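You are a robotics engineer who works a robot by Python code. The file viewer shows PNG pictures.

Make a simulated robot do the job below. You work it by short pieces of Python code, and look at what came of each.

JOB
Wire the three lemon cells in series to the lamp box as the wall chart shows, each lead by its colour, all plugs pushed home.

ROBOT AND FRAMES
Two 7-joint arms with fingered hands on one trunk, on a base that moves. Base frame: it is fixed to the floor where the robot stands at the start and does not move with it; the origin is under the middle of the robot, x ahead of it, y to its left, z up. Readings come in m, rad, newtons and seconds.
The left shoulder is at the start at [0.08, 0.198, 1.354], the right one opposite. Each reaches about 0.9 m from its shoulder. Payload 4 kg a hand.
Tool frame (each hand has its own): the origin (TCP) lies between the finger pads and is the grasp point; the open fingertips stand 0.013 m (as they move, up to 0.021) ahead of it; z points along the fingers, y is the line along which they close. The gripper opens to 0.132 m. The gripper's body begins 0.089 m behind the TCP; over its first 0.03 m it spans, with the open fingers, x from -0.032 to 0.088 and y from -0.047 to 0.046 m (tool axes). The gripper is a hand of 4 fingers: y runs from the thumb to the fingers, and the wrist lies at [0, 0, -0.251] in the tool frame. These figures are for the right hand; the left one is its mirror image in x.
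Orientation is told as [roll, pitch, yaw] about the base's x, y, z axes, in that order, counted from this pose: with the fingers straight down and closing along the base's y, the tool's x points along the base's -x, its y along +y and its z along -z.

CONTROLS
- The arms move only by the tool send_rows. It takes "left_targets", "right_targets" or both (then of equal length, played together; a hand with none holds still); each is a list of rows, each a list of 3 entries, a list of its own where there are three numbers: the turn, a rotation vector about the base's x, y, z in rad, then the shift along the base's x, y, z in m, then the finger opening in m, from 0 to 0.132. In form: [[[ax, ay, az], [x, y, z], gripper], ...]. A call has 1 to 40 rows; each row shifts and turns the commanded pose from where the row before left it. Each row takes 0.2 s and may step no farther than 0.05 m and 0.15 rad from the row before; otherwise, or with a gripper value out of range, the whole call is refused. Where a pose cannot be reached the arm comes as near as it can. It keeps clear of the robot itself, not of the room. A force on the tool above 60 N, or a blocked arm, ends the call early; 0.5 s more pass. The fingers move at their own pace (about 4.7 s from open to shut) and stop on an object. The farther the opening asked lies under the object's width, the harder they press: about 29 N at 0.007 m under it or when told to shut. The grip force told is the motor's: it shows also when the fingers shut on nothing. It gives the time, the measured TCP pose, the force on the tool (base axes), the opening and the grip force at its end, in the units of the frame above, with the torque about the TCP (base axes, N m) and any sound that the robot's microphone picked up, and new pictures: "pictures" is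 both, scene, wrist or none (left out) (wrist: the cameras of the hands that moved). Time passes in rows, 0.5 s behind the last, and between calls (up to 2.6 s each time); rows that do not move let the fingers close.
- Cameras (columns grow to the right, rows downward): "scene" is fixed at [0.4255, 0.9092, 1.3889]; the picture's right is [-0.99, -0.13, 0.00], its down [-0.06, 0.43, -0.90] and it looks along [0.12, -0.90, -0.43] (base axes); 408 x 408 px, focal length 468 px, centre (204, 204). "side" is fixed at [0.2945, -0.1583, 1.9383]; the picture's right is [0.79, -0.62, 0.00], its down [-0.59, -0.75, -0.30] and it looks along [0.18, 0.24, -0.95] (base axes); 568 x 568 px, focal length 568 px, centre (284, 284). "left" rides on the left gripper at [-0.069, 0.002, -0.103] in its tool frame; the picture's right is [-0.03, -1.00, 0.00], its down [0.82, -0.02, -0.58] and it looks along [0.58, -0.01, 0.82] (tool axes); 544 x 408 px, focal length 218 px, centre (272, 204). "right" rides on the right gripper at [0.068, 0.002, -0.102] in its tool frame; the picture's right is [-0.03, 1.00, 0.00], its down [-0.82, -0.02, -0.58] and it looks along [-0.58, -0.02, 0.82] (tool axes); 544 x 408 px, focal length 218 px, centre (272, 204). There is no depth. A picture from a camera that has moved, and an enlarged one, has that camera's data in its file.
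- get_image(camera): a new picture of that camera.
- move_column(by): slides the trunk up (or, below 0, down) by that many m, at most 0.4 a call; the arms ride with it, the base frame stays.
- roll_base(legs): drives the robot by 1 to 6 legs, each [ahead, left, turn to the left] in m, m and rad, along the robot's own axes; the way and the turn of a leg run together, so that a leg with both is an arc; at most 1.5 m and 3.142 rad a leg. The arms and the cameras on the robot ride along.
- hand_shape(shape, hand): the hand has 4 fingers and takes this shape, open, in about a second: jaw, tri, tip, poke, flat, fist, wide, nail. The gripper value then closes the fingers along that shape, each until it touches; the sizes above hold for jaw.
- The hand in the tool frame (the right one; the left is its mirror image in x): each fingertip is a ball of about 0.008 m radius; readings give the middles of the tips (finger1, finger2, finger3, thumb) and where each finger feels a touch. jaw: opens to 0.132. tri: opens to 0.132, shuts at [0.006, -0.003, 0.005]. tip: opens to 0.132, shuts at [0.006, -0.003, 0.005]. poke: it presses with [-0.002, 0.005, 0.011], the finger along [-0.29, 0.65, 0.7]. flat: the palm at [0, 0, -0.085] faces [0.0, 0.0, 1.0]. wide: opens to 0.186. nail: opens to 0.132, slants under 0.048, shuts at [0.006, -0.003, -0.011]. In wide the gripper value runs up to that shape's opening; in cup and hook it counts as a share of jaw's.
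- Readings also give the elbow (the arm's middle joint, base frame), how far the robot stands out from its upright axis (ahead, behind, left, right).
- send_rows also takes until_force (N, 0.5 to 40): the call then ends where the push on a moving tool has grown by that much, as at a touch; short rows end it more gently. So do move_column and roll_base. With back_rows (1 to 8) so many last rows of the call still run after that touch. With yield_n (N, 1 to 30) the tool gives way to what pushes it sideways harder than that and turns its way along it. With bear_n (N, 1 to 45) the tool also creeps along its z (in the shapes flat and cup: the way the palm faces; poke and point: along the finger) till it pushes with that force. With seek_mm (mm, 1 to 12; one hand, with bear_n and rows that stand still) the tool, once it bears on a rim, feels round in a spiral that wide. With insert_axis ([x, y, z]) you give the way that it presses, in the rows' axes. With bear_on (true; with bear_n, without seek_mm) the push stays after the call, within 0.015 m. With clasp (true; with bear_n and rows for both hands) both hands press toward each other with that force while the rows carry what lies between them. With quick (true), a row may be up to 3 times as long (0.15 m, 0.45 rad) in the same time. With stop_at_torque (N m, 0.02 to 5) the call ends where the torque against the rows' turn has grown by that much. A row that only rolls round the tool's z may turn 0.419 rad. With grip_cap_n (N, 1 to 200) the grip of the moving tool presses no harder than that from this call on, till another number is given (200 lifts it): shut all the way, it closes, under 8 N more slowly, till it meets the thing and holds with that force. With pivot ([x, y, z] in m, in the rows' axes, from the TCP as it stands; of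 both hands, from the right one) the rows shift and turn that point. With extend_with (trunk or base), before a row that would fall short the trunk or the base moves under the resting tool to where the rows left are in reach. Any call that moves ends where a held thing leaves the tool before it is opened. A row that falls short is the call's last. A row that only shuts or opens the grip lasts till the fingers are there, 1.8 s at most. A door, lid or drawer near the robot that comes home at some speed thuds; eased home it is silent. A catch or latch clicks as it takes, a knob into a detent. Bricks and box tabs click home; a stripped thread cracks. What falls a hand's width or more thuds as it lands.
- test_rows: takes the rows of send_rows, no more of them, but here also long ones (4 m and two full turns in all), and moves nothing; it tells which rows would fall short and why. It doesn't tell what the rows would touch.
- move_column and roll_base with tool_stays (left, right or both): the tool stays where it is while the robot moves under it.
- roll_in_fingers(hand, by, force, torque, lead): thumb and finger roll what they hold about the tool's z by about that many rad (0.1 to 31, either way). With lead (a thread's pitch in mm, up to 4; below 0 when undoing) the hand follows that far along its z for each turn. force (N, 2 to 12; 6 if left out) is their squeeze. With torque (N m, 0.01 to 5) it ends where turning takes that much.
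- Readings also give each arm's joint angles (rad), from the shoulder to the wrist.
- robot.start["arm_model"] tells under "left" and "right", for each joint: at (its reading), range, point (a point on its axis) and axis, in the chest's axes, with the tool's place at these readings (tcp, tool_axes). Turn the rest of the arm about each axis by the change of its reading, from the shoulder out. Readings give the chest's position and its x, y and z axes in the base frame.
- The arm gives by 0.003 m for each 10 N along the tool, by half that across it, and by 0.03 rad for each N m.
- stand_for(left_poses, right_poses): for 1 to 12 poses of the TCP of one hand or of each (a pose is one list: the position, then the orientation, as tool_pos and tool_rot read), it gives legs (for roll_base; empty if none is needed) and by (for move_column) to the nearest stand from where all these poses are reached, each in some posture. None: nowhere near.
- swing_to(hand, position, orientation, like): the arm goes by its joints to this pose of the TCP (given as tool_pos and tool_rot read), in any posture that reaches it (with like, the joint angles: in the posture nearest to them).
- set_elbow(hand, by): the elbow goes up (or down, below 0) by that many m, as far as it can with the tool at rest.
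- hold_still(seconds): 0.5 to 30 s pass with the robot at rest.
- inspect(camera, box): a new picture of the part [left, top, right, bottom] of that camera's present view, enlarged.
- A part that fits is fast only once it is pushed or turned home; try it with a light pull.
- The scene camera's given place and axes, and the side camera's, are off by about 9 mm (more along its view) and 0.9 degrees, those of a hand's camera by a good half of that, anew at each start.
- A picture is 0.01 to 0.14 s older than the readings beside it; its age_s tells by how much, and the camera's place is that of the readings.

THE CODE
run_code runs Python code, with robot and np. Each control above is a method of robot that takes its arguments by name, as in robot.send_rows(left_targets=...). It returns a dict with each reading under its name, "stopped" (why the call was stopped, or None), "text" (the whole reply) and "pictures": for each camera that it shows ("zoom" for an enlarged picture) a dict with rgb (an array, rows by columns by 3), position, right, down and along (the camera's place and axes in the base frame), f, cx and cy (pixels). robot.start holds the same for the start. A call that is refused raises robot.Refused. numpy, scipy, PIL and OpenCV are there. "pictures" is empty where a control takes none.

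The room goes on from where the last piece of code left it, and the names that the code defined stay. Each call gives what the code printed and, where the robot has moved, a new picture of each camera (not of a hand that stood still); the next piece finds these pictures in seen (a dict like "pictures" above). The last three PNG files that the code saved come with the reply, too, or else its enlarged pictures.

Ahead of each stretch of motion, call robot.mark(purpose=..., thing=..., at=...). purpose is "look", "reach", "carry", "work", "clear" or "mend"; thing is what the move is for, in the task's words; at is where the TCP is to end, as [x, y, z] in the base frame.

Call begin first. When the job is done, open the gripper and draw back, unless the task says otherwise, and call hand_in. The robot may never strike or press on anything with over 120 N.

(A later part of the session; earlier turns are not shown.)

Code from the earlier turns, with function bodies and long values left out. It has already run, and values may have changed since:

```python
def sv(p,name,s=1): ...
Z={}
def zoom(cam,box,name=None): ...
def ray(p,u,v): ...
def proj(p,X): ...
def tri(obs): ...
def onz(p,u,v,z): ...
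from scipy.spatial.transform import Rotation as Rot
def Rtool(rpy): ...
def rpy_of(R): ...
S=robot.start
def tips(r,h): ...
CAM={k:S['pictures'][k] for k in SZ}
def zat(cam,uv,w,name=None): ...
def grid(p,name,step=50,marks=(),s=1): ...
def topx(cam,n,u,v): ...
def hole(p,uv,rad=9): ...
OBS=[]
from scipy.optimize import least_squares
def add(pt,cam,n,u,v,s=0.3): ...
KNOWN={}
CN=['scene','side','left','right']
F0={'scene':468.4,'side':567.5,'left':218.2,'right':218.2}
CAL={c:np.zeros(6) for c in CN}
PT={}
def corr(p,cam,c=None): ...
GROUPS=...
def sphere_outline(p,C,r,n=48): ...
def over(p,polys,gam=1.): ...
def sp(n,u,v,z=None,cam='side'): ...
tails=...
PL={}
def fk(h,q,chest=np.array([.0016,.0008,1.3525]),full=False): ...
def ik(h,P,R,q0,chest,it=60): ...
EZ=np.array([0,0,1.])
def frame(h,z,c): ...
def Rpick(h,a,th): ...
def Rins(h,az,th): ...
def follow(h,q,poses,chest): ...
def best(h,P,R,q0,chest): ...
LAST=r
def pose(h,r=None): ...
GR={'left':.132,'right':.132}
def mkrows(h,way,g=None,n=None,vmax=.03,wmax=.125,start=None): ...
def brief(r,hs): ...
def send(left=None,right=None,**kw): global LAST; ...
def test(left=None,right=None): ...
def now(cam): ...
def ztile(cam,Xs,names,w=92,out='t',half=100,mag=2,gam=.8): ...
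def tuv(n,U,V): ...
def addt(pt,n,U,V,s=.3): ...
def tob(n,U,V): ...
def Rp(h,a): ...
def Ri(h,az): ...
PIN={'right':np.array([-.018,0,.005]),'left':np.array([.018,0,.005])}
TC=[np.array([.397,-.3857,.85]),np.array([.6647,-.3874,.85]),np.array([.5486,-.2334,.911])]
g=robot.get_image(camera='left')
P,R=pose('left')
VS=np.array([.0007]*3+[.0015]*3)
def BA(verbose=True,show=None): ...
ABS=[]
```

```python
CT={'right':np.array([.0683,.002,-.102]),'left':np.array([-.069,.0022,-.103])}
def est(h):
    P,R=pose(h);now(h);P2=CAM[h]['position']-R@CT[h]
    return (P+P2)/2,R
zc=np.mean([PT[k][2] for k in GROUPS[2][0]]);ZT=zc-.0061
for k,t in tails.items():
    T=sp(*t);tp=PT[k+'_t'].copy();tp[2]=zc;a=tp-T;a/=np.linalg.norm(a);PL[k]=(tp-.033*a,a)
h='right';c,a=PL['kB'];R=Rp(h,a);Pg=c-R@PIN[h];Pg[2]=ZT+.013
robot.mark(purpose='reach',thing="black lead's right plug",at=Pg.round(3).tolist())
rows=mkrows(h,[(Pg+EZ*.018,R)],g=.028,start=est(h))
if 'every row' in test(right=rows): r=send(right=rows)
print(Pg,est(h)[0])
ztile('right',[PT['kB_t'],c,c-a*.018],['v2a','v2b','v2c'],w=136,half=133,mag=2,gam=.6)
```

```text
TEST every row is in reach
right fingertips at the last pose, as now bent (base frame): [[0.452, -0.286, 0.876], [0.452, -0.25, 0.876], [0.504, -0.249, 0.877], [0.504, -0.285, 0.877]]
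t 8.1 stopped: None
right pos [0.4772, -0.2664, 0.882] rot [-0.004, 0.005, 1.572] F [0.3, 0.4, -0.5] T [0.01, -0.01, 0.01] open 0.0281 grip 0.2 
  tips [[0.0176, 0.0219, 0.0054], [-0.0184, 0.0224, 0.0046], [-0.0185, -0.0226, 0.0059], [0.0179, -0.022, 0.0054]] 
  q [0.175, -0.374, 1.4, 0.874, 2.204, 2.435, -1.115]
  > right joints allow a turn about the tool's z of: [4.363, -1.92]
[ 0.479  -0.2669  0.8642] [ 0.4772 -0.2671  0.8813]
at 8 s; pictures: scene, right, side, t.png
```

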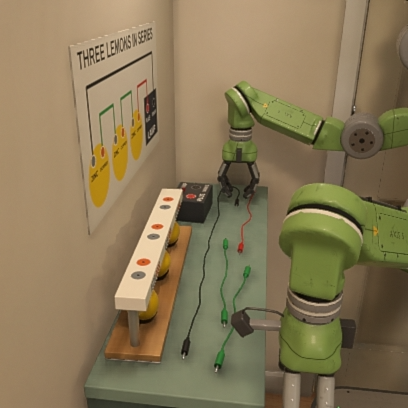

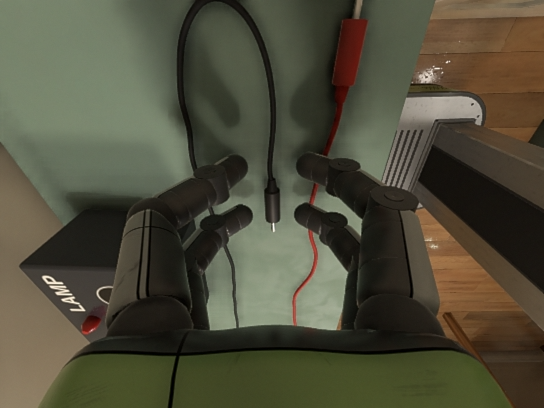

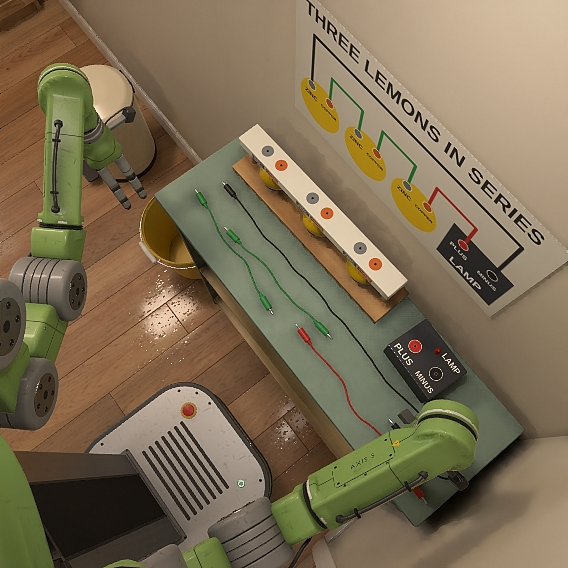

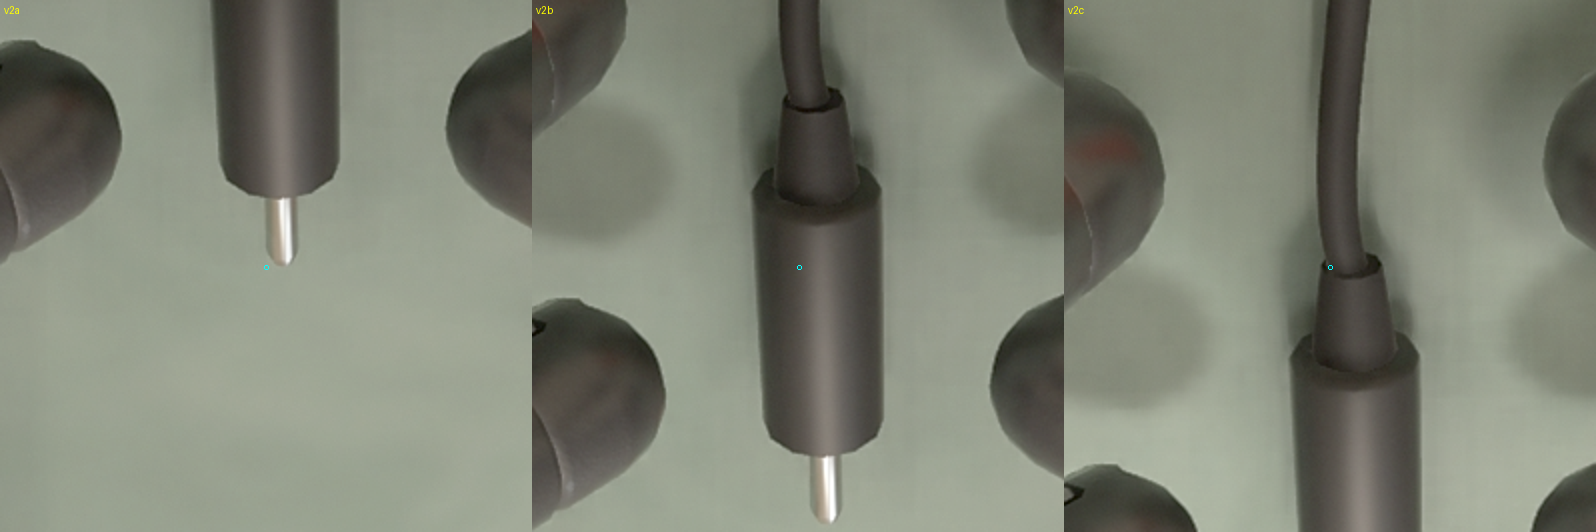

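```python
addt('kB_t','v2a',282,264,.3)
def lin(ds,g): return [[[0,0,0],[float(x) for x in d],float(g)] for d in ds]
rows=lin([[0,0,-.004]]*3+[[0,0,-.002]]+[[0,0,-.001]]*7,.028)
r=send(right=rows,until_force=3)
print(est('right')[0])
```

```text
t 10.6 stopped: stopped in row 10 (right hand): the force on the tool changed by as much as was asked; the commanded pose now lies on the row's line, as far along as the tool got
right pos [0.4781, -0.2677, 0.8647] rot [-0.004, 0.005, 1.572] F [-0.4, -0.1, 1.7] T [-0.01, 0.02, 0.02] open 0.0285 grip 0.1 
  tips [[0.0176, 0.0219, 0.0054], [-0.0184, 0.0224, 0.0046], [-0.0185, -0.0226, 0.0059], [0.0179, -0.022, 0.0054]] 
  q [0.175, -0.365, 1.34, 0.899, 2.243, 2.382, -1.075]
  > right_touch: [[0.0167, 0.0206, 0.0139], [-0.0196, 0.0207, 0.0135], -, -]
  > right joints allow a turn about the tool's z of: [4.363, -2.094]
  > stopped in row 10 (right hand): the force on the tool changed by as much as was asked; the commanded pose now lies on the row's line, as far along as the tool got
[ 0.4779 -0.2674  0.8641]
at 11 s; pictures: scene, right, side
```

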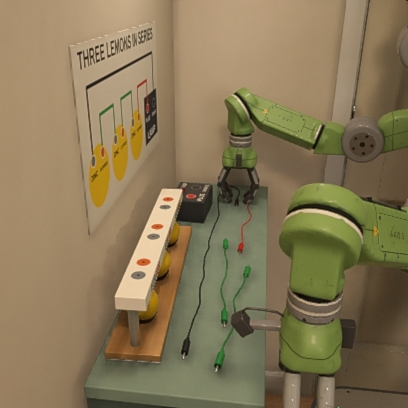

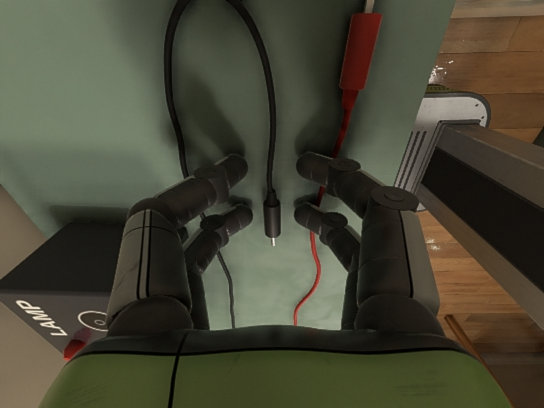

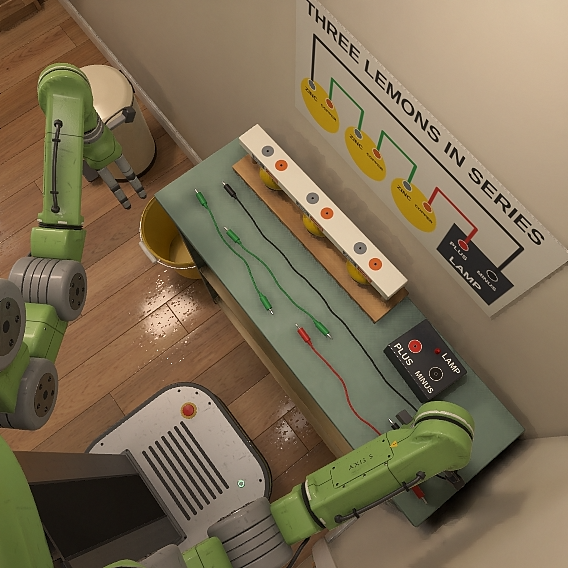

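```python
r=send(right=lin([[0,0,0]]*2,.005),grip_cap_n=20)
def inhand(h,out='t',w=120):
    P,R=est(h);c=corr(CAM[h],h);p=zat(h,proj(c,P+R@(PIN[h]*[.8,1,1])),w);Z['ih']=p
    q=dict(p);q['rgb']=(255*(p['rgb']/255.)**.6).astype(np.uint8);grid(q,out,s=2)
inhand('right')
zat('scene',proj(now('scene'),pose('right')[0]),68,'h1')
```

```text
t 12.0 stopped: None
right pos [0.4782, -0.2681, 0.8643] rot [-0.005, 0.005, 1.572] F [-0.4, 0.1, 0.5] T [0.06, 0.0, 0.0] open 0.0097 grip 20.2 
  tips [[0.0182, 0.0041, 0.0012], [-0.0188, 0.0101, 0.0027], [-0.0186, -0.0104, 0.0021], [0.018, -0.0053, 0.0022]] 
  q [0.175, -0.365, 1.339, 0.901, 2.244, 2.381, -1.075]
  > left_mean force: [-0.17, 0.03, 0.15]
  > right_mean force: [0.01, -0.01, 0.59]
  > right_touch: [-, [-0.0181, 0.0065, 0.0051], [-0.0178, -0.0055, 0.0061], -]
  > right joints allow a turn about the tool's z of: [4.363, -2.094]
at 12 s; pictures: scene, right, side, t.png, h1.png
```

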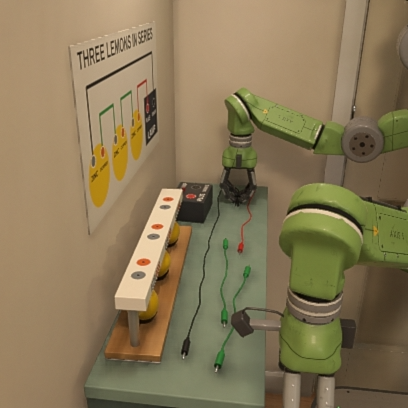

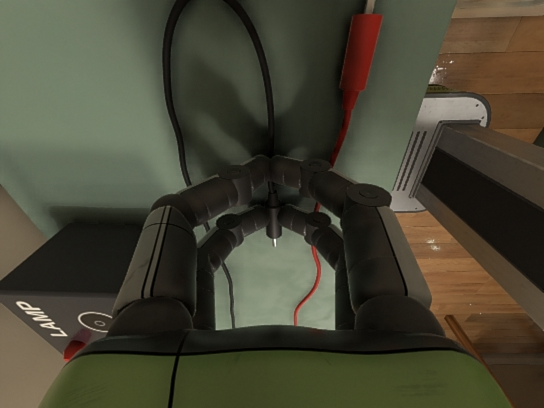

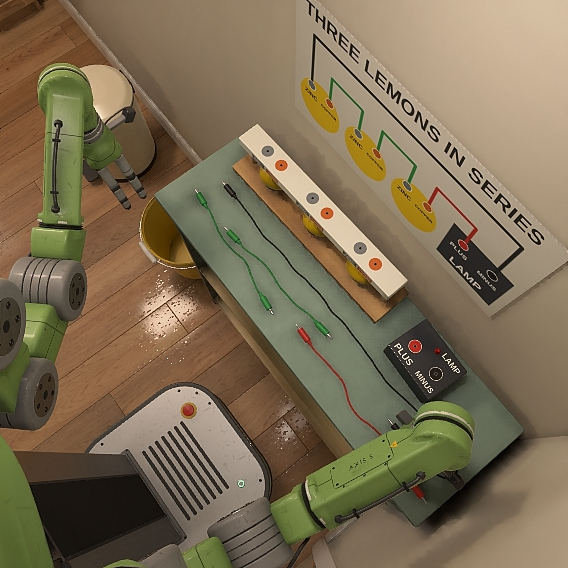

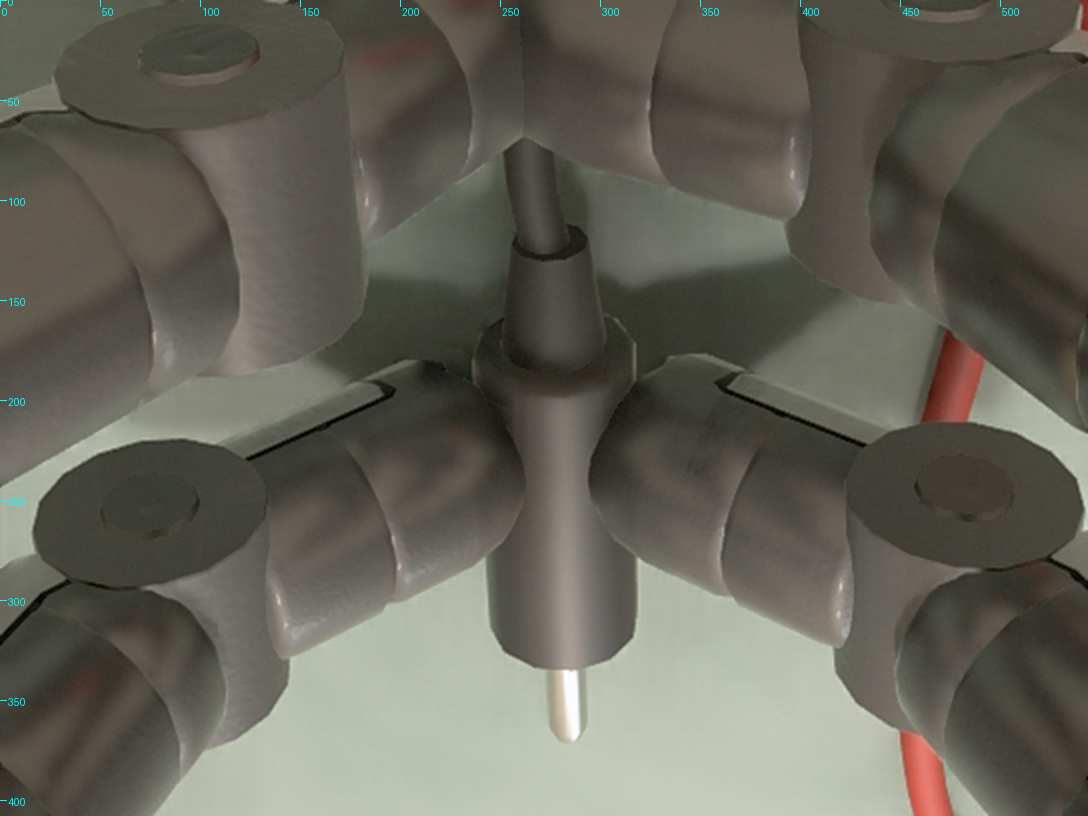

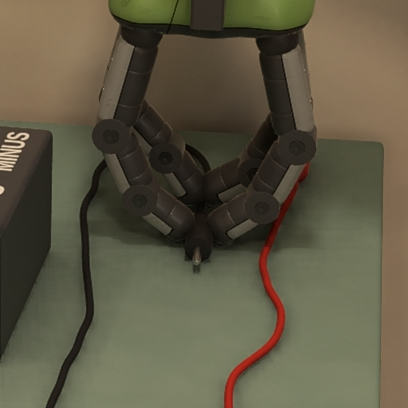

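```python
h='right';Rm=Ri(h,-22);Pm=PT['M']+EZ*.045-Rm@PIN[h]
robot.mark(purpose='carry',thing="black plug to the lamp box's MINUS socket",at=Pm.round(3).tolist())
r=send(right=lin([[0,0,.003],[0,0,.006],[0,0,.008],[0,0,.006]],.005))
inhand('right')
zat('scene',proj(now('scene'),pose('right')[0]),68,'h1')
```

```text
t 13.2 stopped: stopped in row 4 (right hand): the held thing left the tool; the commanded pose is now the measured one
right pos [0.4781, -0.2676, 0.8872] rot [-0.005, 0.002, 1.572] F [0.5, 0.0, 0.8] T [0.0, -0.01, 0.0] open 0.0039 grip 0.0 
  tips [[0.0183, 0.0081, 0.0041], [-0.0178, 0.0122, 0.0057], [-0.0181, -0.0121, 0.0056], [0.0178, -0.0089, 0.004]] 
  q [0.175, -0.377, 1.415, 0.874, 2.19, 2.452, -1.126]
  > right_touch: [-, [-0.0181, 0.0053, 0.0079], [-0.0185, -0.0058, 0.0091], -]
  > right joints allow a turn about the tool's z of: [4.363, -1.92]
  > stopped in row 4 (right hand): the held thing left the tool; the commanded pose is now the measured one
at 14 s; pictures: scene, right, side, t.png, h1.png
```

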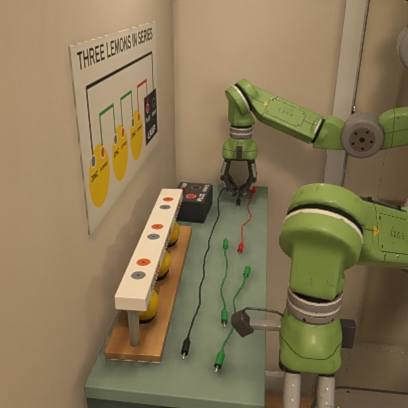

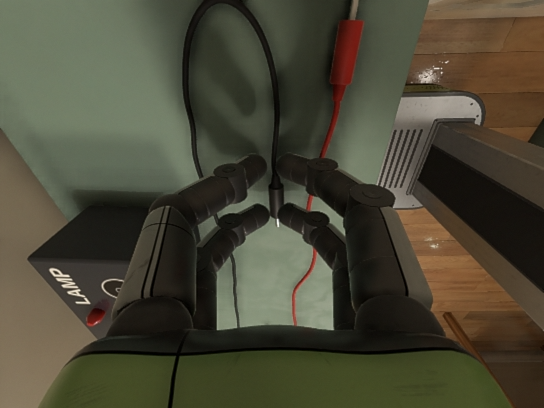

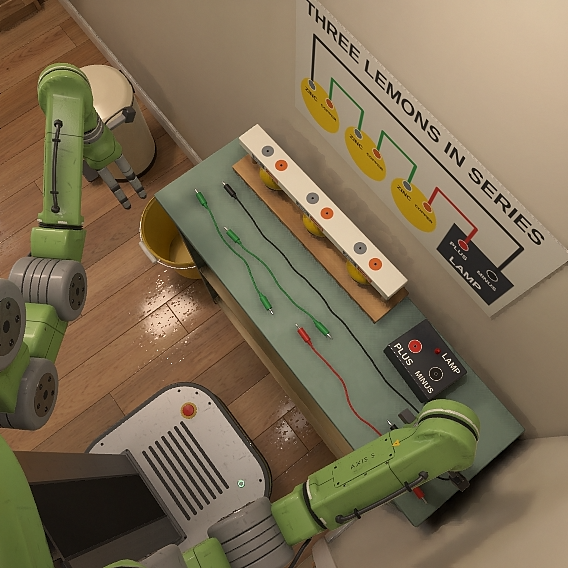

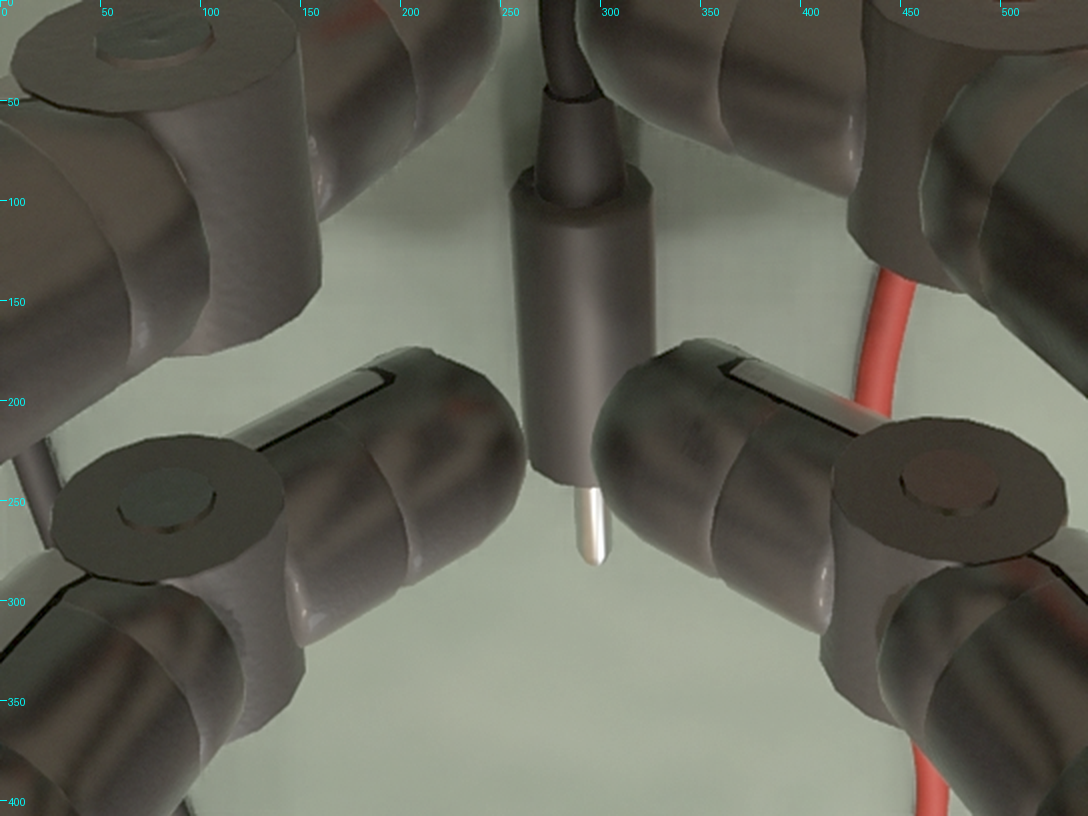

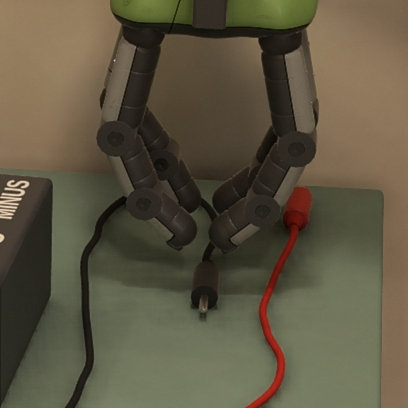

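```python
robot.mark(purpose='mend',thing="black lead's right plug, which slid out of the pinch",at=[.476,-.267,.85])
r=send(right=lin([[-.004,-.003,0],[-.007,-.005,0],[-.004,-.003,0]],.02))
r=robot.hand_shape(shape='nail',hand='right');LAST=r;brief(r,['right']);GR['right']=.132
```

```text
t 14.7 stopped: None
right pos [0.4629, -0.2791, 0.8862] rot [-0.005, 0.004, 1.574] F [0.3, -0.2, 1.1] T [0.02, 0.0, 0.03] open 0.019 grip 0.1 
  tips [[0.0182, 0.0175, 0.0053], [-0.0181, 0.0172, 0.0061], [-0.0171, -0.0178, 0.005], [0.0181, -0.0181, 0.005]] 
  q [0.209, -0.447, 1.45, 0.911, 2.189, 2.457, -1.166]
  > right joints allow a turn about the tool's z of: [4.363, -1.92]
t 15.6 stopped: None
right pos [0.463, -0.279, 0.8863] rot [-0.003, 0.004, 1.574] F [-0.3, 0.0, 0.4] T [0.0, -0.01, 0.02] open 0.1231 grip 0.2 
  tips [[0.0183, 0.0728, 0.0051], [-0.0181, 0.0731, 0.0059], [-0.0182, -0.0715, 0.0058], [0.0178, -0.073, 0.0053]] 
  q [0.209, -0.445, 1.45, 0.909, 2.187, 2.457, -1.166]
at 16 s; pictures: scene, right, side
```

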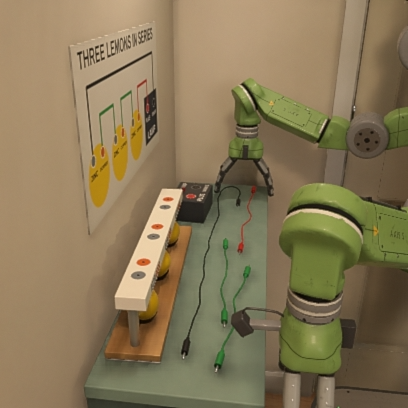

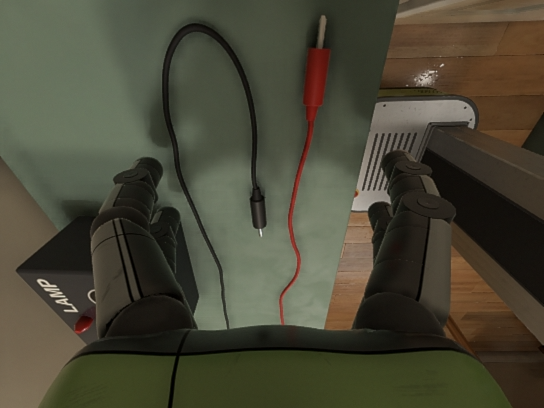

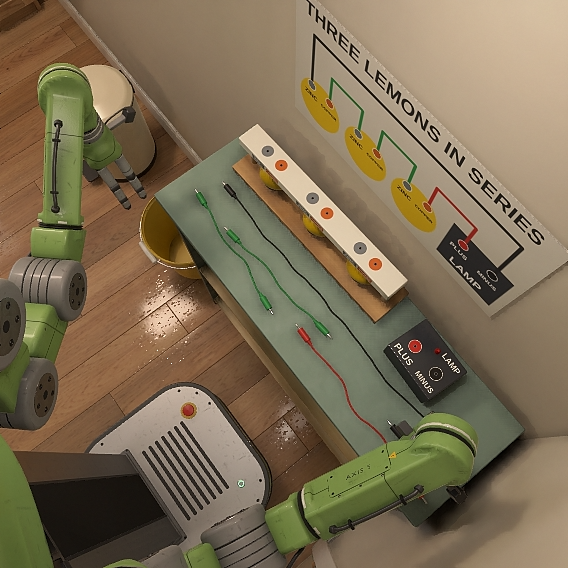

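```python
ztile('right',[c+a*.008,PT['rB_t']],['v3a','v3b'],w=136,half=150,mag=2,gam=.6)
```

```text
at 16 s; pictures: t.png
```

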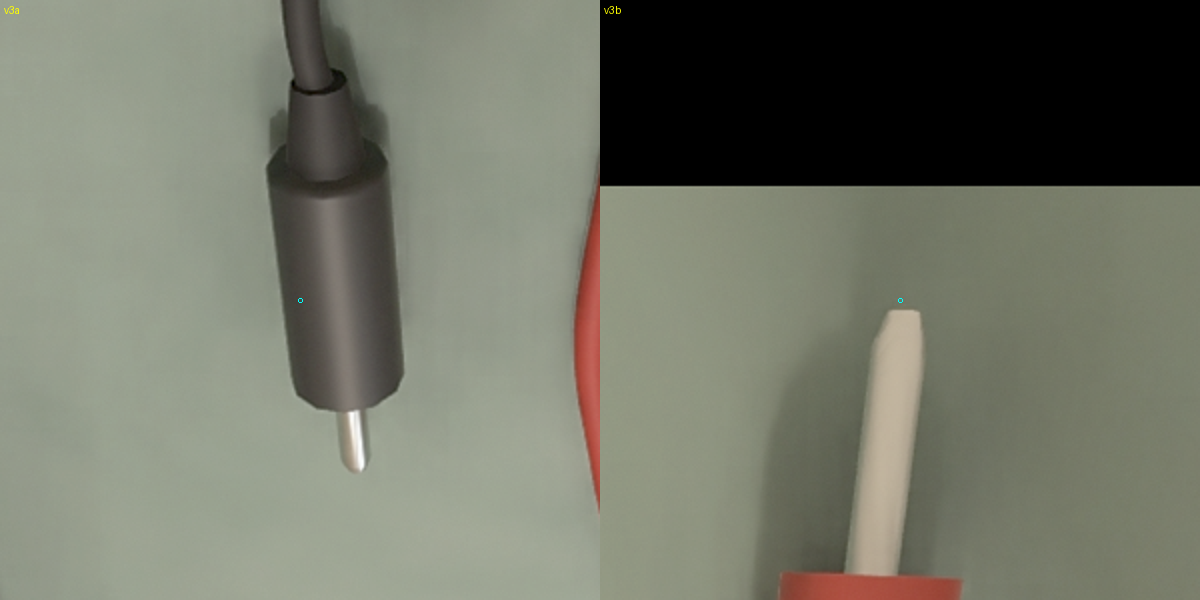

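```python
def plugfrom(n,tip,tail,d=.033):
    tp=onz(*tob(n,*tip),zc);T=onz(*tob(n,*tail),zc);a=tp-T;L=np.linalg.norm(a);a/=L
    mid=(tp+T)/2;c=mid-a*(d-.0255);print('len %.4f'%L,'pinch',c,'ang %.1f'%np.degrees(np.arctan2(a[1],a[0])));return c,a
addt('rB_t','v3b',905,311,.6)
c,a=plugfrom('v3a',(357,470),(318,80));PL['kB']=(c,a)
h='right';R=Rp(h,a);Pg=c-R@PIN[h];Pg[2]=.872
rows=mkrows(h,[(Pg,R)],g=.024,n=19,start=est(h))
r=send(right=rows);print(Pg,est(h)[0])
inhand('right')
zat('scene',proj(now('scene'),pose('right')[0]),68,'h1');sv(Z['h1'],'h1.png',2)
```

```text
len 0.0509 pinch [ 0.4748 -0.2495  0.8573] ang 91.2
t 22.0 stopped: None
right pos [0.4756, -0.2675, 0.8729] rot [-0.002, 0.004, 1.592] F [-0.4, -0.2, -0.4] T [-0.02, 0.02, 0.01] open 0.0229 grip 0.0 
  tips [[0.0175, 0.0201, -0.0105], [-0.0176, 0.02, -0.0107], [-0.0179, -0.0191, -0.0113], [0.018, -0.0203, -0.0101]] 
  q [0.175, -0.377, 1.372, 0.894, 2.218, 2.412, -1.115]
  > right joints allow a turn about the tool's z of: [4.363, -1.92]
[ 0.4752 -0.2675  0.872 ] [ 0.4758 -0.2674  0.8731]
at 22 s; pictures: scene, right, side, t.png, h1.png
```

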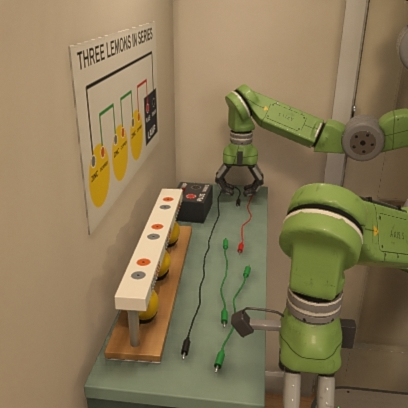

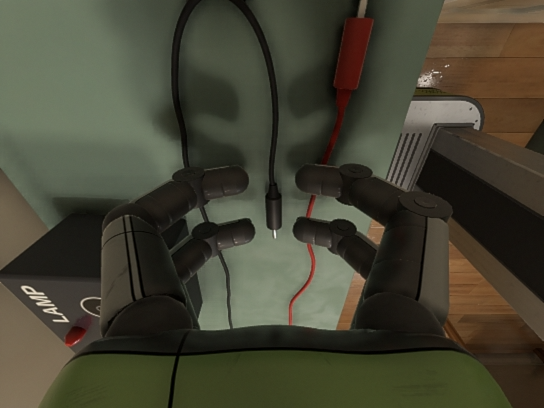

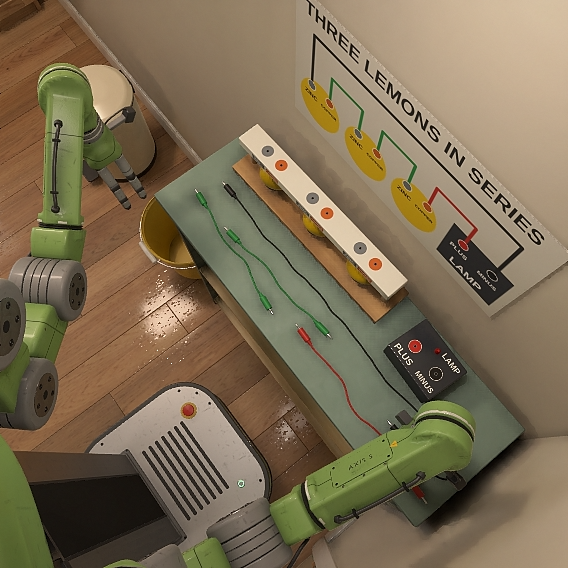

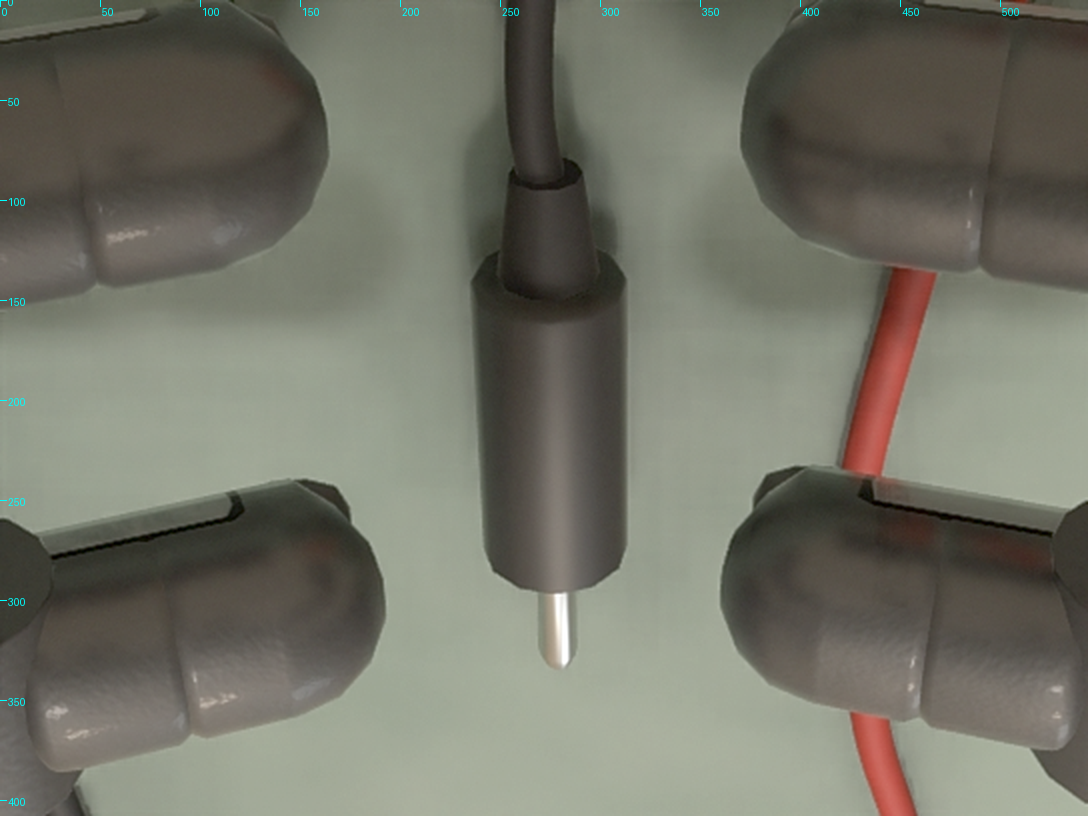

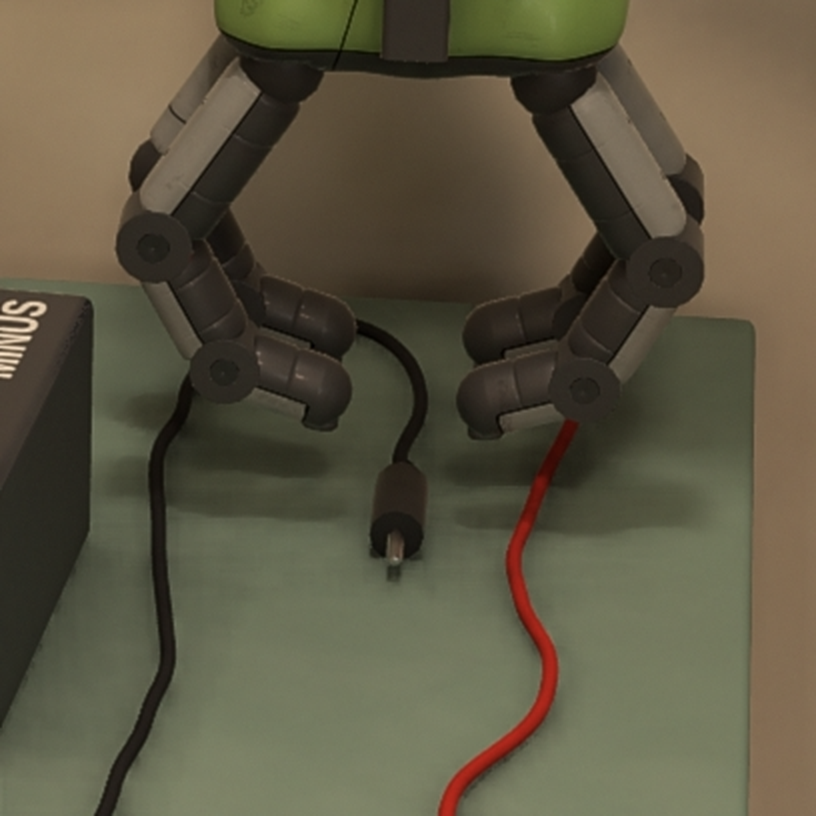

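```python
rows=lin([[0,0,-.004]]*4+[[0,0,-.003]]+[[0,0,-.0012]]*7,.02)
r=send(right=rows,until_force=3)
zat('scene',proj(now('scene'),pose('right')[0]),68,'h0');sv(Z['h0'],'h0.png',2)
if r['stopped'] and r['right_tool_pos'][2]<.853:
    r=send(right=lin([[0,0,0]]*3,0.),grip_cap_n=5,bear_n=3)
inhand('right')
zat('scene',proj(now('scene'),pose('right')[0]),68,'h1');sv(Z['h1'],'h1.png',2)
```

```text
t 25.2 stopped: stopped in row 12 (right hand): the force on the tool changed by as much as was asked; the commanded pose now lies on the row's line, as far along as the tool got
right pos [0.4753, -0.2669, 0.8478] rot [0.0, 0.002, 1.592] F [0.9, 0.5, 1.9] T [0.01, 0.05, -0.01] open 0.02 grip 0.1 
  tips [[0.0183, 0.0178, -0.0109], [-0.0184, 0.0183, -0.0111], [-0.0181, -0.0188, -0.0111], [0.0178, -0.0174, -0.0112]] 
  q [0.175, -0.361, 1.286, 0.922, 2.274, 2.335, -1.061]
  > right_touch: [-, [-0.0194, 0.0171, -0.0026], -, -]
  > right joints allow a turn about the tool's z of: [4.363, -2.094]
  > stopped in row 12 (right hand): the force on the tool changed by as much as was asked; the commanded pose now lies on the row's line, as far along as the tool got
t 27.2 stopped: None
right pos [0.475, -0.2671, 0.8477] rot [-0.002, 0.004, 1.592] F [0.2, -0.4, 2.6] T [-0.02, 0.02, -0.01] open 0.0025 grip 4.8 
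  tips [[0.0179, 0.0062, -0.0096], [-0.0183, 0.0126, -0.0127], [-0.0181, -0.0123, -0.0115], [0.0184, -0.0074, -0.0098]] 
  q [0.175, -0.361, 1.285, 0.922, 2.274, 2.334, -1.059]
  > left_mean force: [-0.32, -0.09, -0.16]
  > right_mean force: [-0.4, -0.59, 2.41]
  > right_touch: [[0.0182, 0.0065, -0.0035], [-0.0184, 0.0061, -0.011], [-0.0178, -0.0066, -0.0101], [0.0179, -0.0076, -0.0027]]
  > right joints allow a turn about the tool's z of: [4.363, -2.094]
at 27 s; pictures: scene, right, side, h0.png, t.png, h1.png
```

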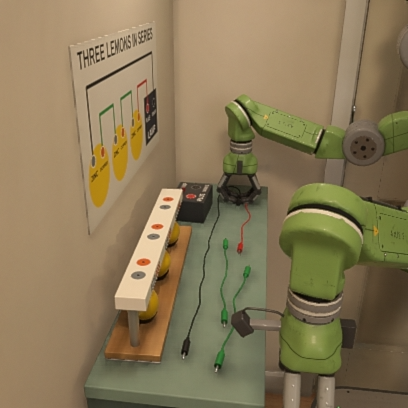

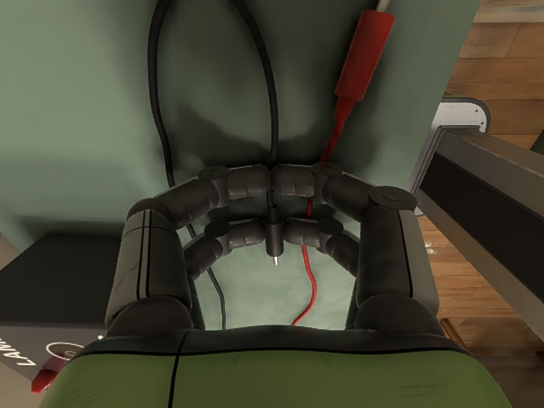

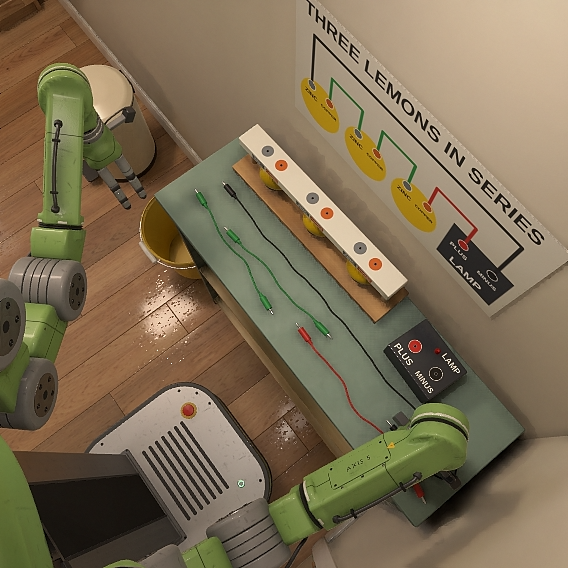

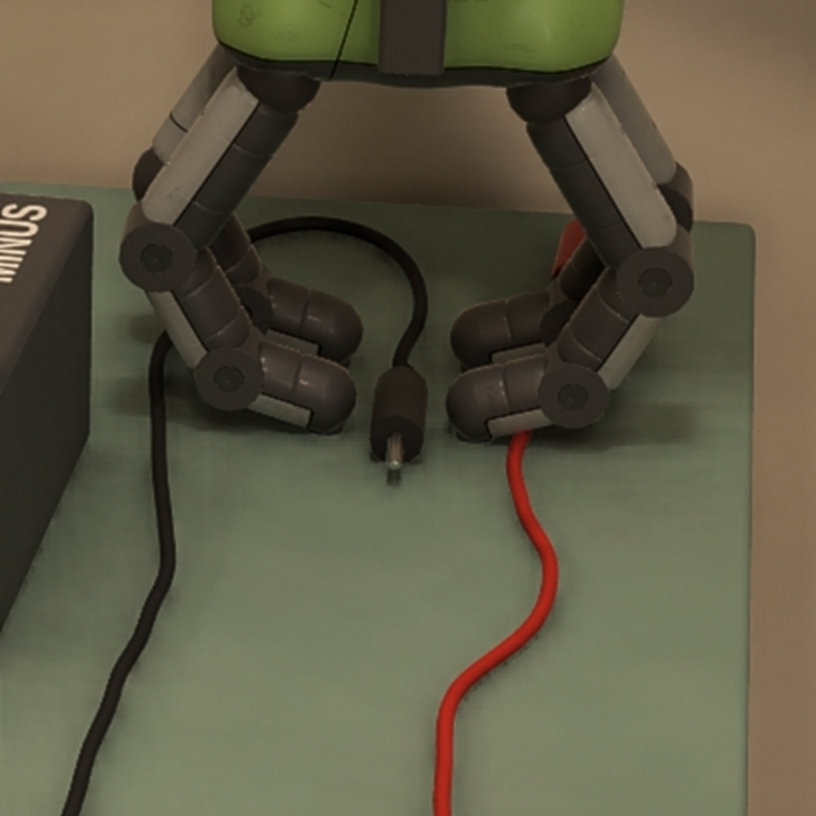

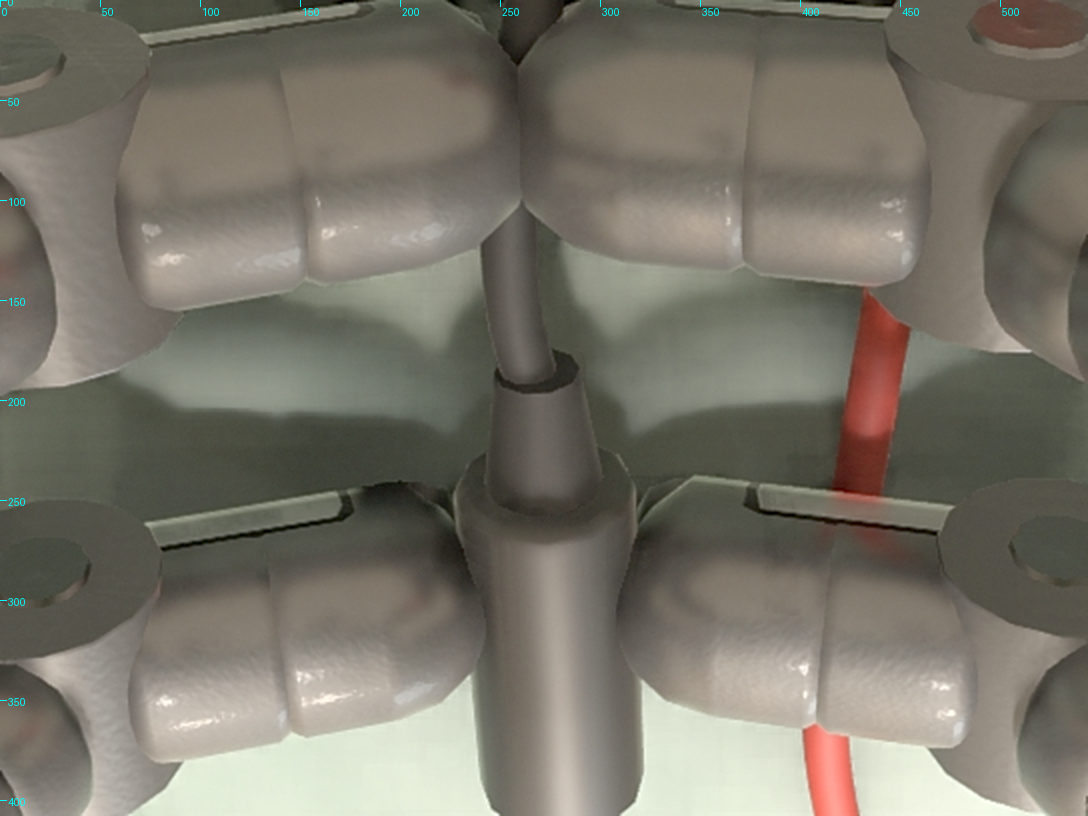

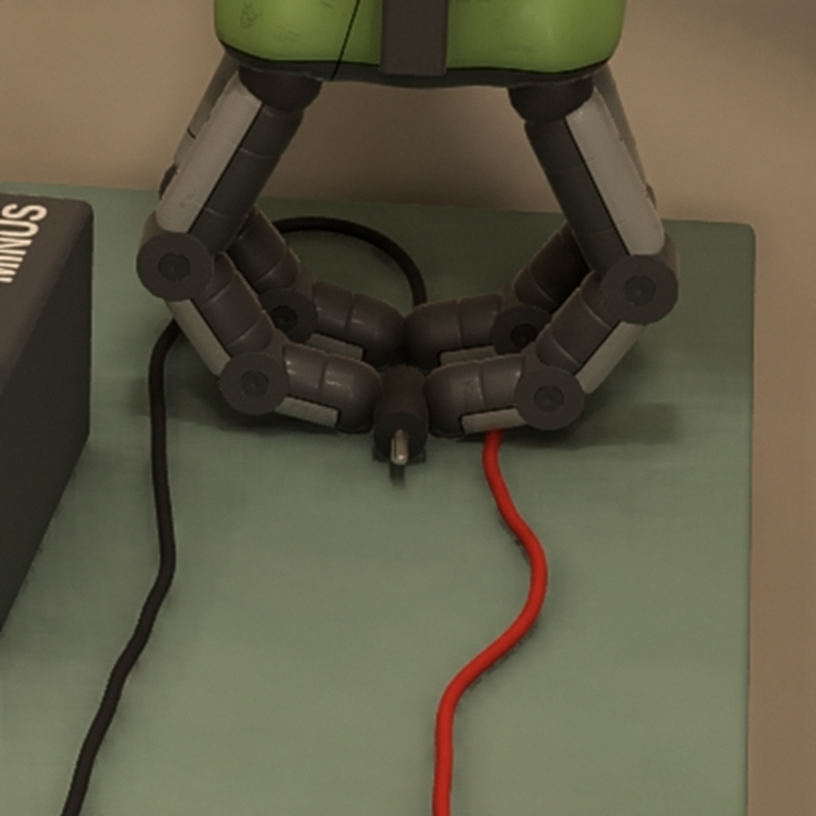

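```python
PIN={'right':np.array([-.018,0,-.0105]),'left':np.array([.018,0,-.0105])}
h='right';Rm=Ri(h,-22);Pm=PT['M']+EZ*.045-Rm@PIN[h]
robot.mark(purpose='carry',thing="black plug to the lamp box's MINUS socket",at=Pm.round(3).tolist())
r=send(right=lin([[0,0,.005],[0,0,.008],[0,0,.008],[0,0,.008],[0,0,.006]],0.))
def inhand(h,out='t',w=136):
    P,R=est(h);c=corr(CAM[h],h);p=zat(h,proj(c,P+R@(PIN[h]*[1,1,1])),w);Z['ih']=p
    q=dict(p);q['rgb']=(255*(p['rgb']/255.)**.6).astype(np.uint8);grid(q,out,s=2)
def look(cam,X,w,name,s=2,gam=.8):
    p=zat(cam,proj(now(cam),X),w);Z[name]=p;q=dict(p);q['rgb']=(255*(p['rgb']/255.)**gam).astype(np.uint8);grid(q,name,s=s)
inhand('right');look('scene',pose('right')[0],68,'h1')
```

```text
t 28.5 stopped: None
right pos [0.4752, -0.268, 0.8828] rot [-0.002, 0.004, 1.592] F [-1.1, 0.0, -0.7] T [0.02, -0.01, -0.01] open 0.0023 grip 4.6 
  tips [[0.0179, 0.0062, -0.0096], [-0.0183, 0.0126, -0.0127], [-0.0181, -0.0123, -0.0115], [0.0184, -0.0074, -0.0098]] 
  q [0.175, -0.384, 1.4, 0.89, 2.196, 2.443, -1.138]
  > right_touch: [-, [-0.0186, 0.0073, -0.0102], [-0.0182, -0.0061, -0.0107], -]
  > right joints allow a turn about the tool's z of: [4.363, -1.92]
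at 29 s; pictures: scene, right, side, t.png, h1.png
```

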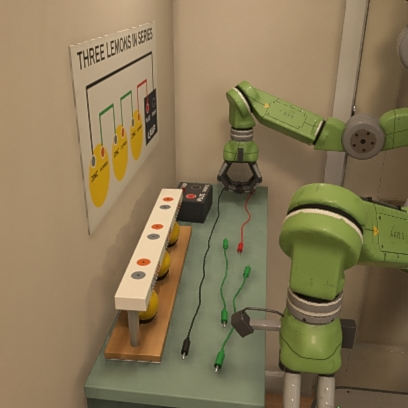

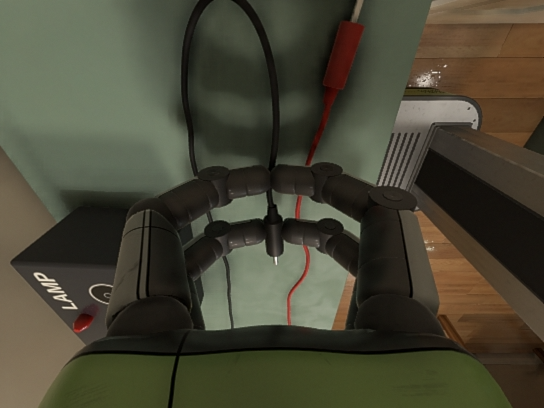

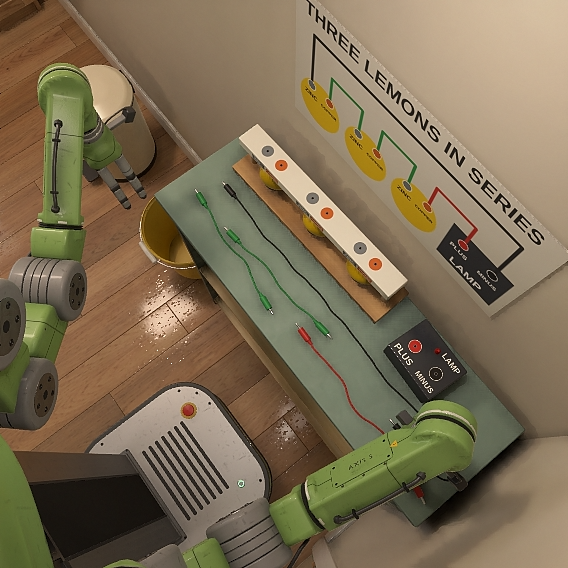

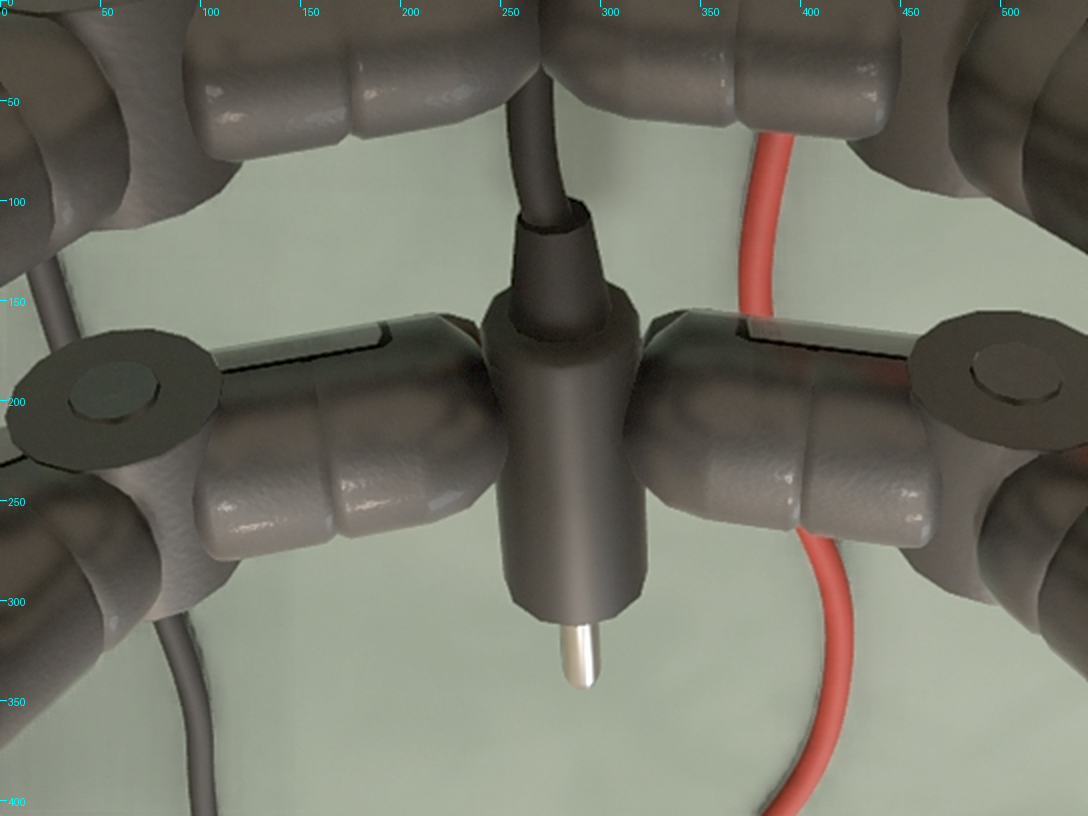

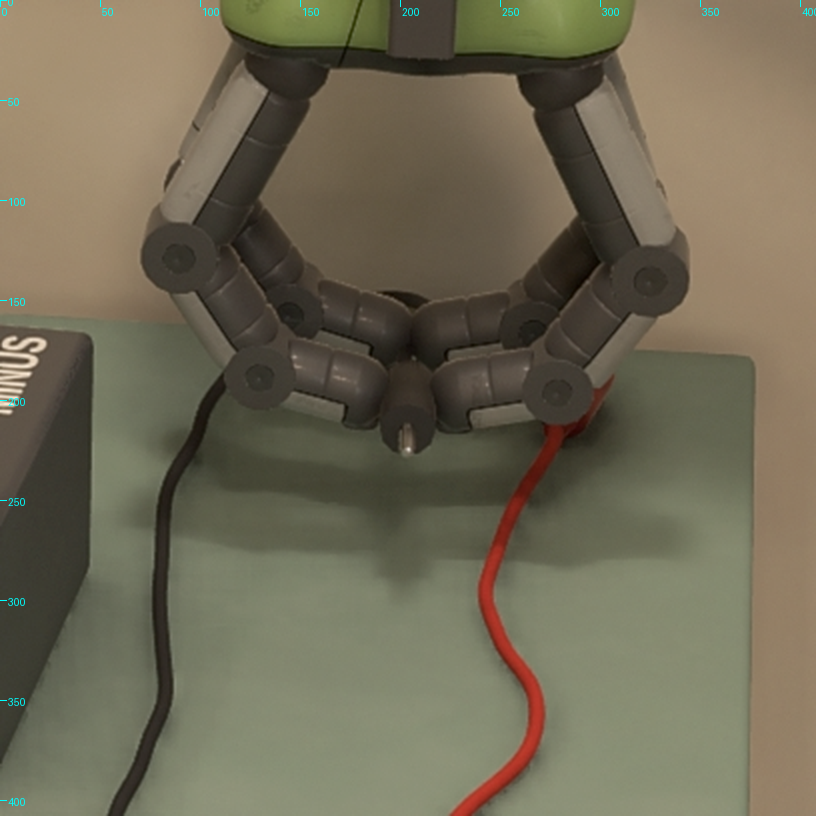

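```python
def rmix(Ra,Rb,s): return Rot.from_rotvec(Rot.from_matrix(Rb@Ra.T).as_rotvec()*s).as_matrix()@Ra
def W(h,p,R): return (np.array(p)-R@PIN[h],R)
h='right';P,R=est(h)
rows=mkrows(h,[W(h,[.505,-.235,.962],rmix(R,Rm,.4)),W(h,PT['M']+EZ*.046,Rm)],start=(P,R),wmax=.12)
print(len(rows))
if 'every row' in test(right=rows): r=send(right=rows)
P,R=est(h);X=P+R@PIN[h]
inhand('right');look('scene',X,68,'h1');look('side',X,94,'h2')
```

```text
19
TEST every row is in reach
right fingertips at the last pose, as now bent (base frame): [[0.586, -0.212, 0.994], [0.582, -0.217, 0.958], [0.592, -0.195, 0.958], [0.591, -0.199, 0.994]]
t 32.6 stopped: None
right pos [0.5976, -0.2101, 0.9747] rot [-0.079, 1.561, 2.68] F [0.0, 0.2, -1.0] T [-0.01, -0.03, 0.0] open 0.0023 grip 4.8 
  tips [[0.0179, 0.0062, -0.0096], [-0.0183, 0.0126, -0.0127], [-0.0181, -0.0123, -0.0115], [0.0184, -0.0074, -0.0098]] 
  q [-0.279, -0.559, 0.813, 1.412, 1.503, 0.778, -0.367]
  > right_touch: [-, [-0.0185, 0.0054, -0.0106], [-0.0177, -0.007, -0.0101], -]
  > right joints allow a turn about the tool's z of: [3.491, -3.142]
at 33 s; pictures: scene, right, side, t.png, h1.png, h2.png
```

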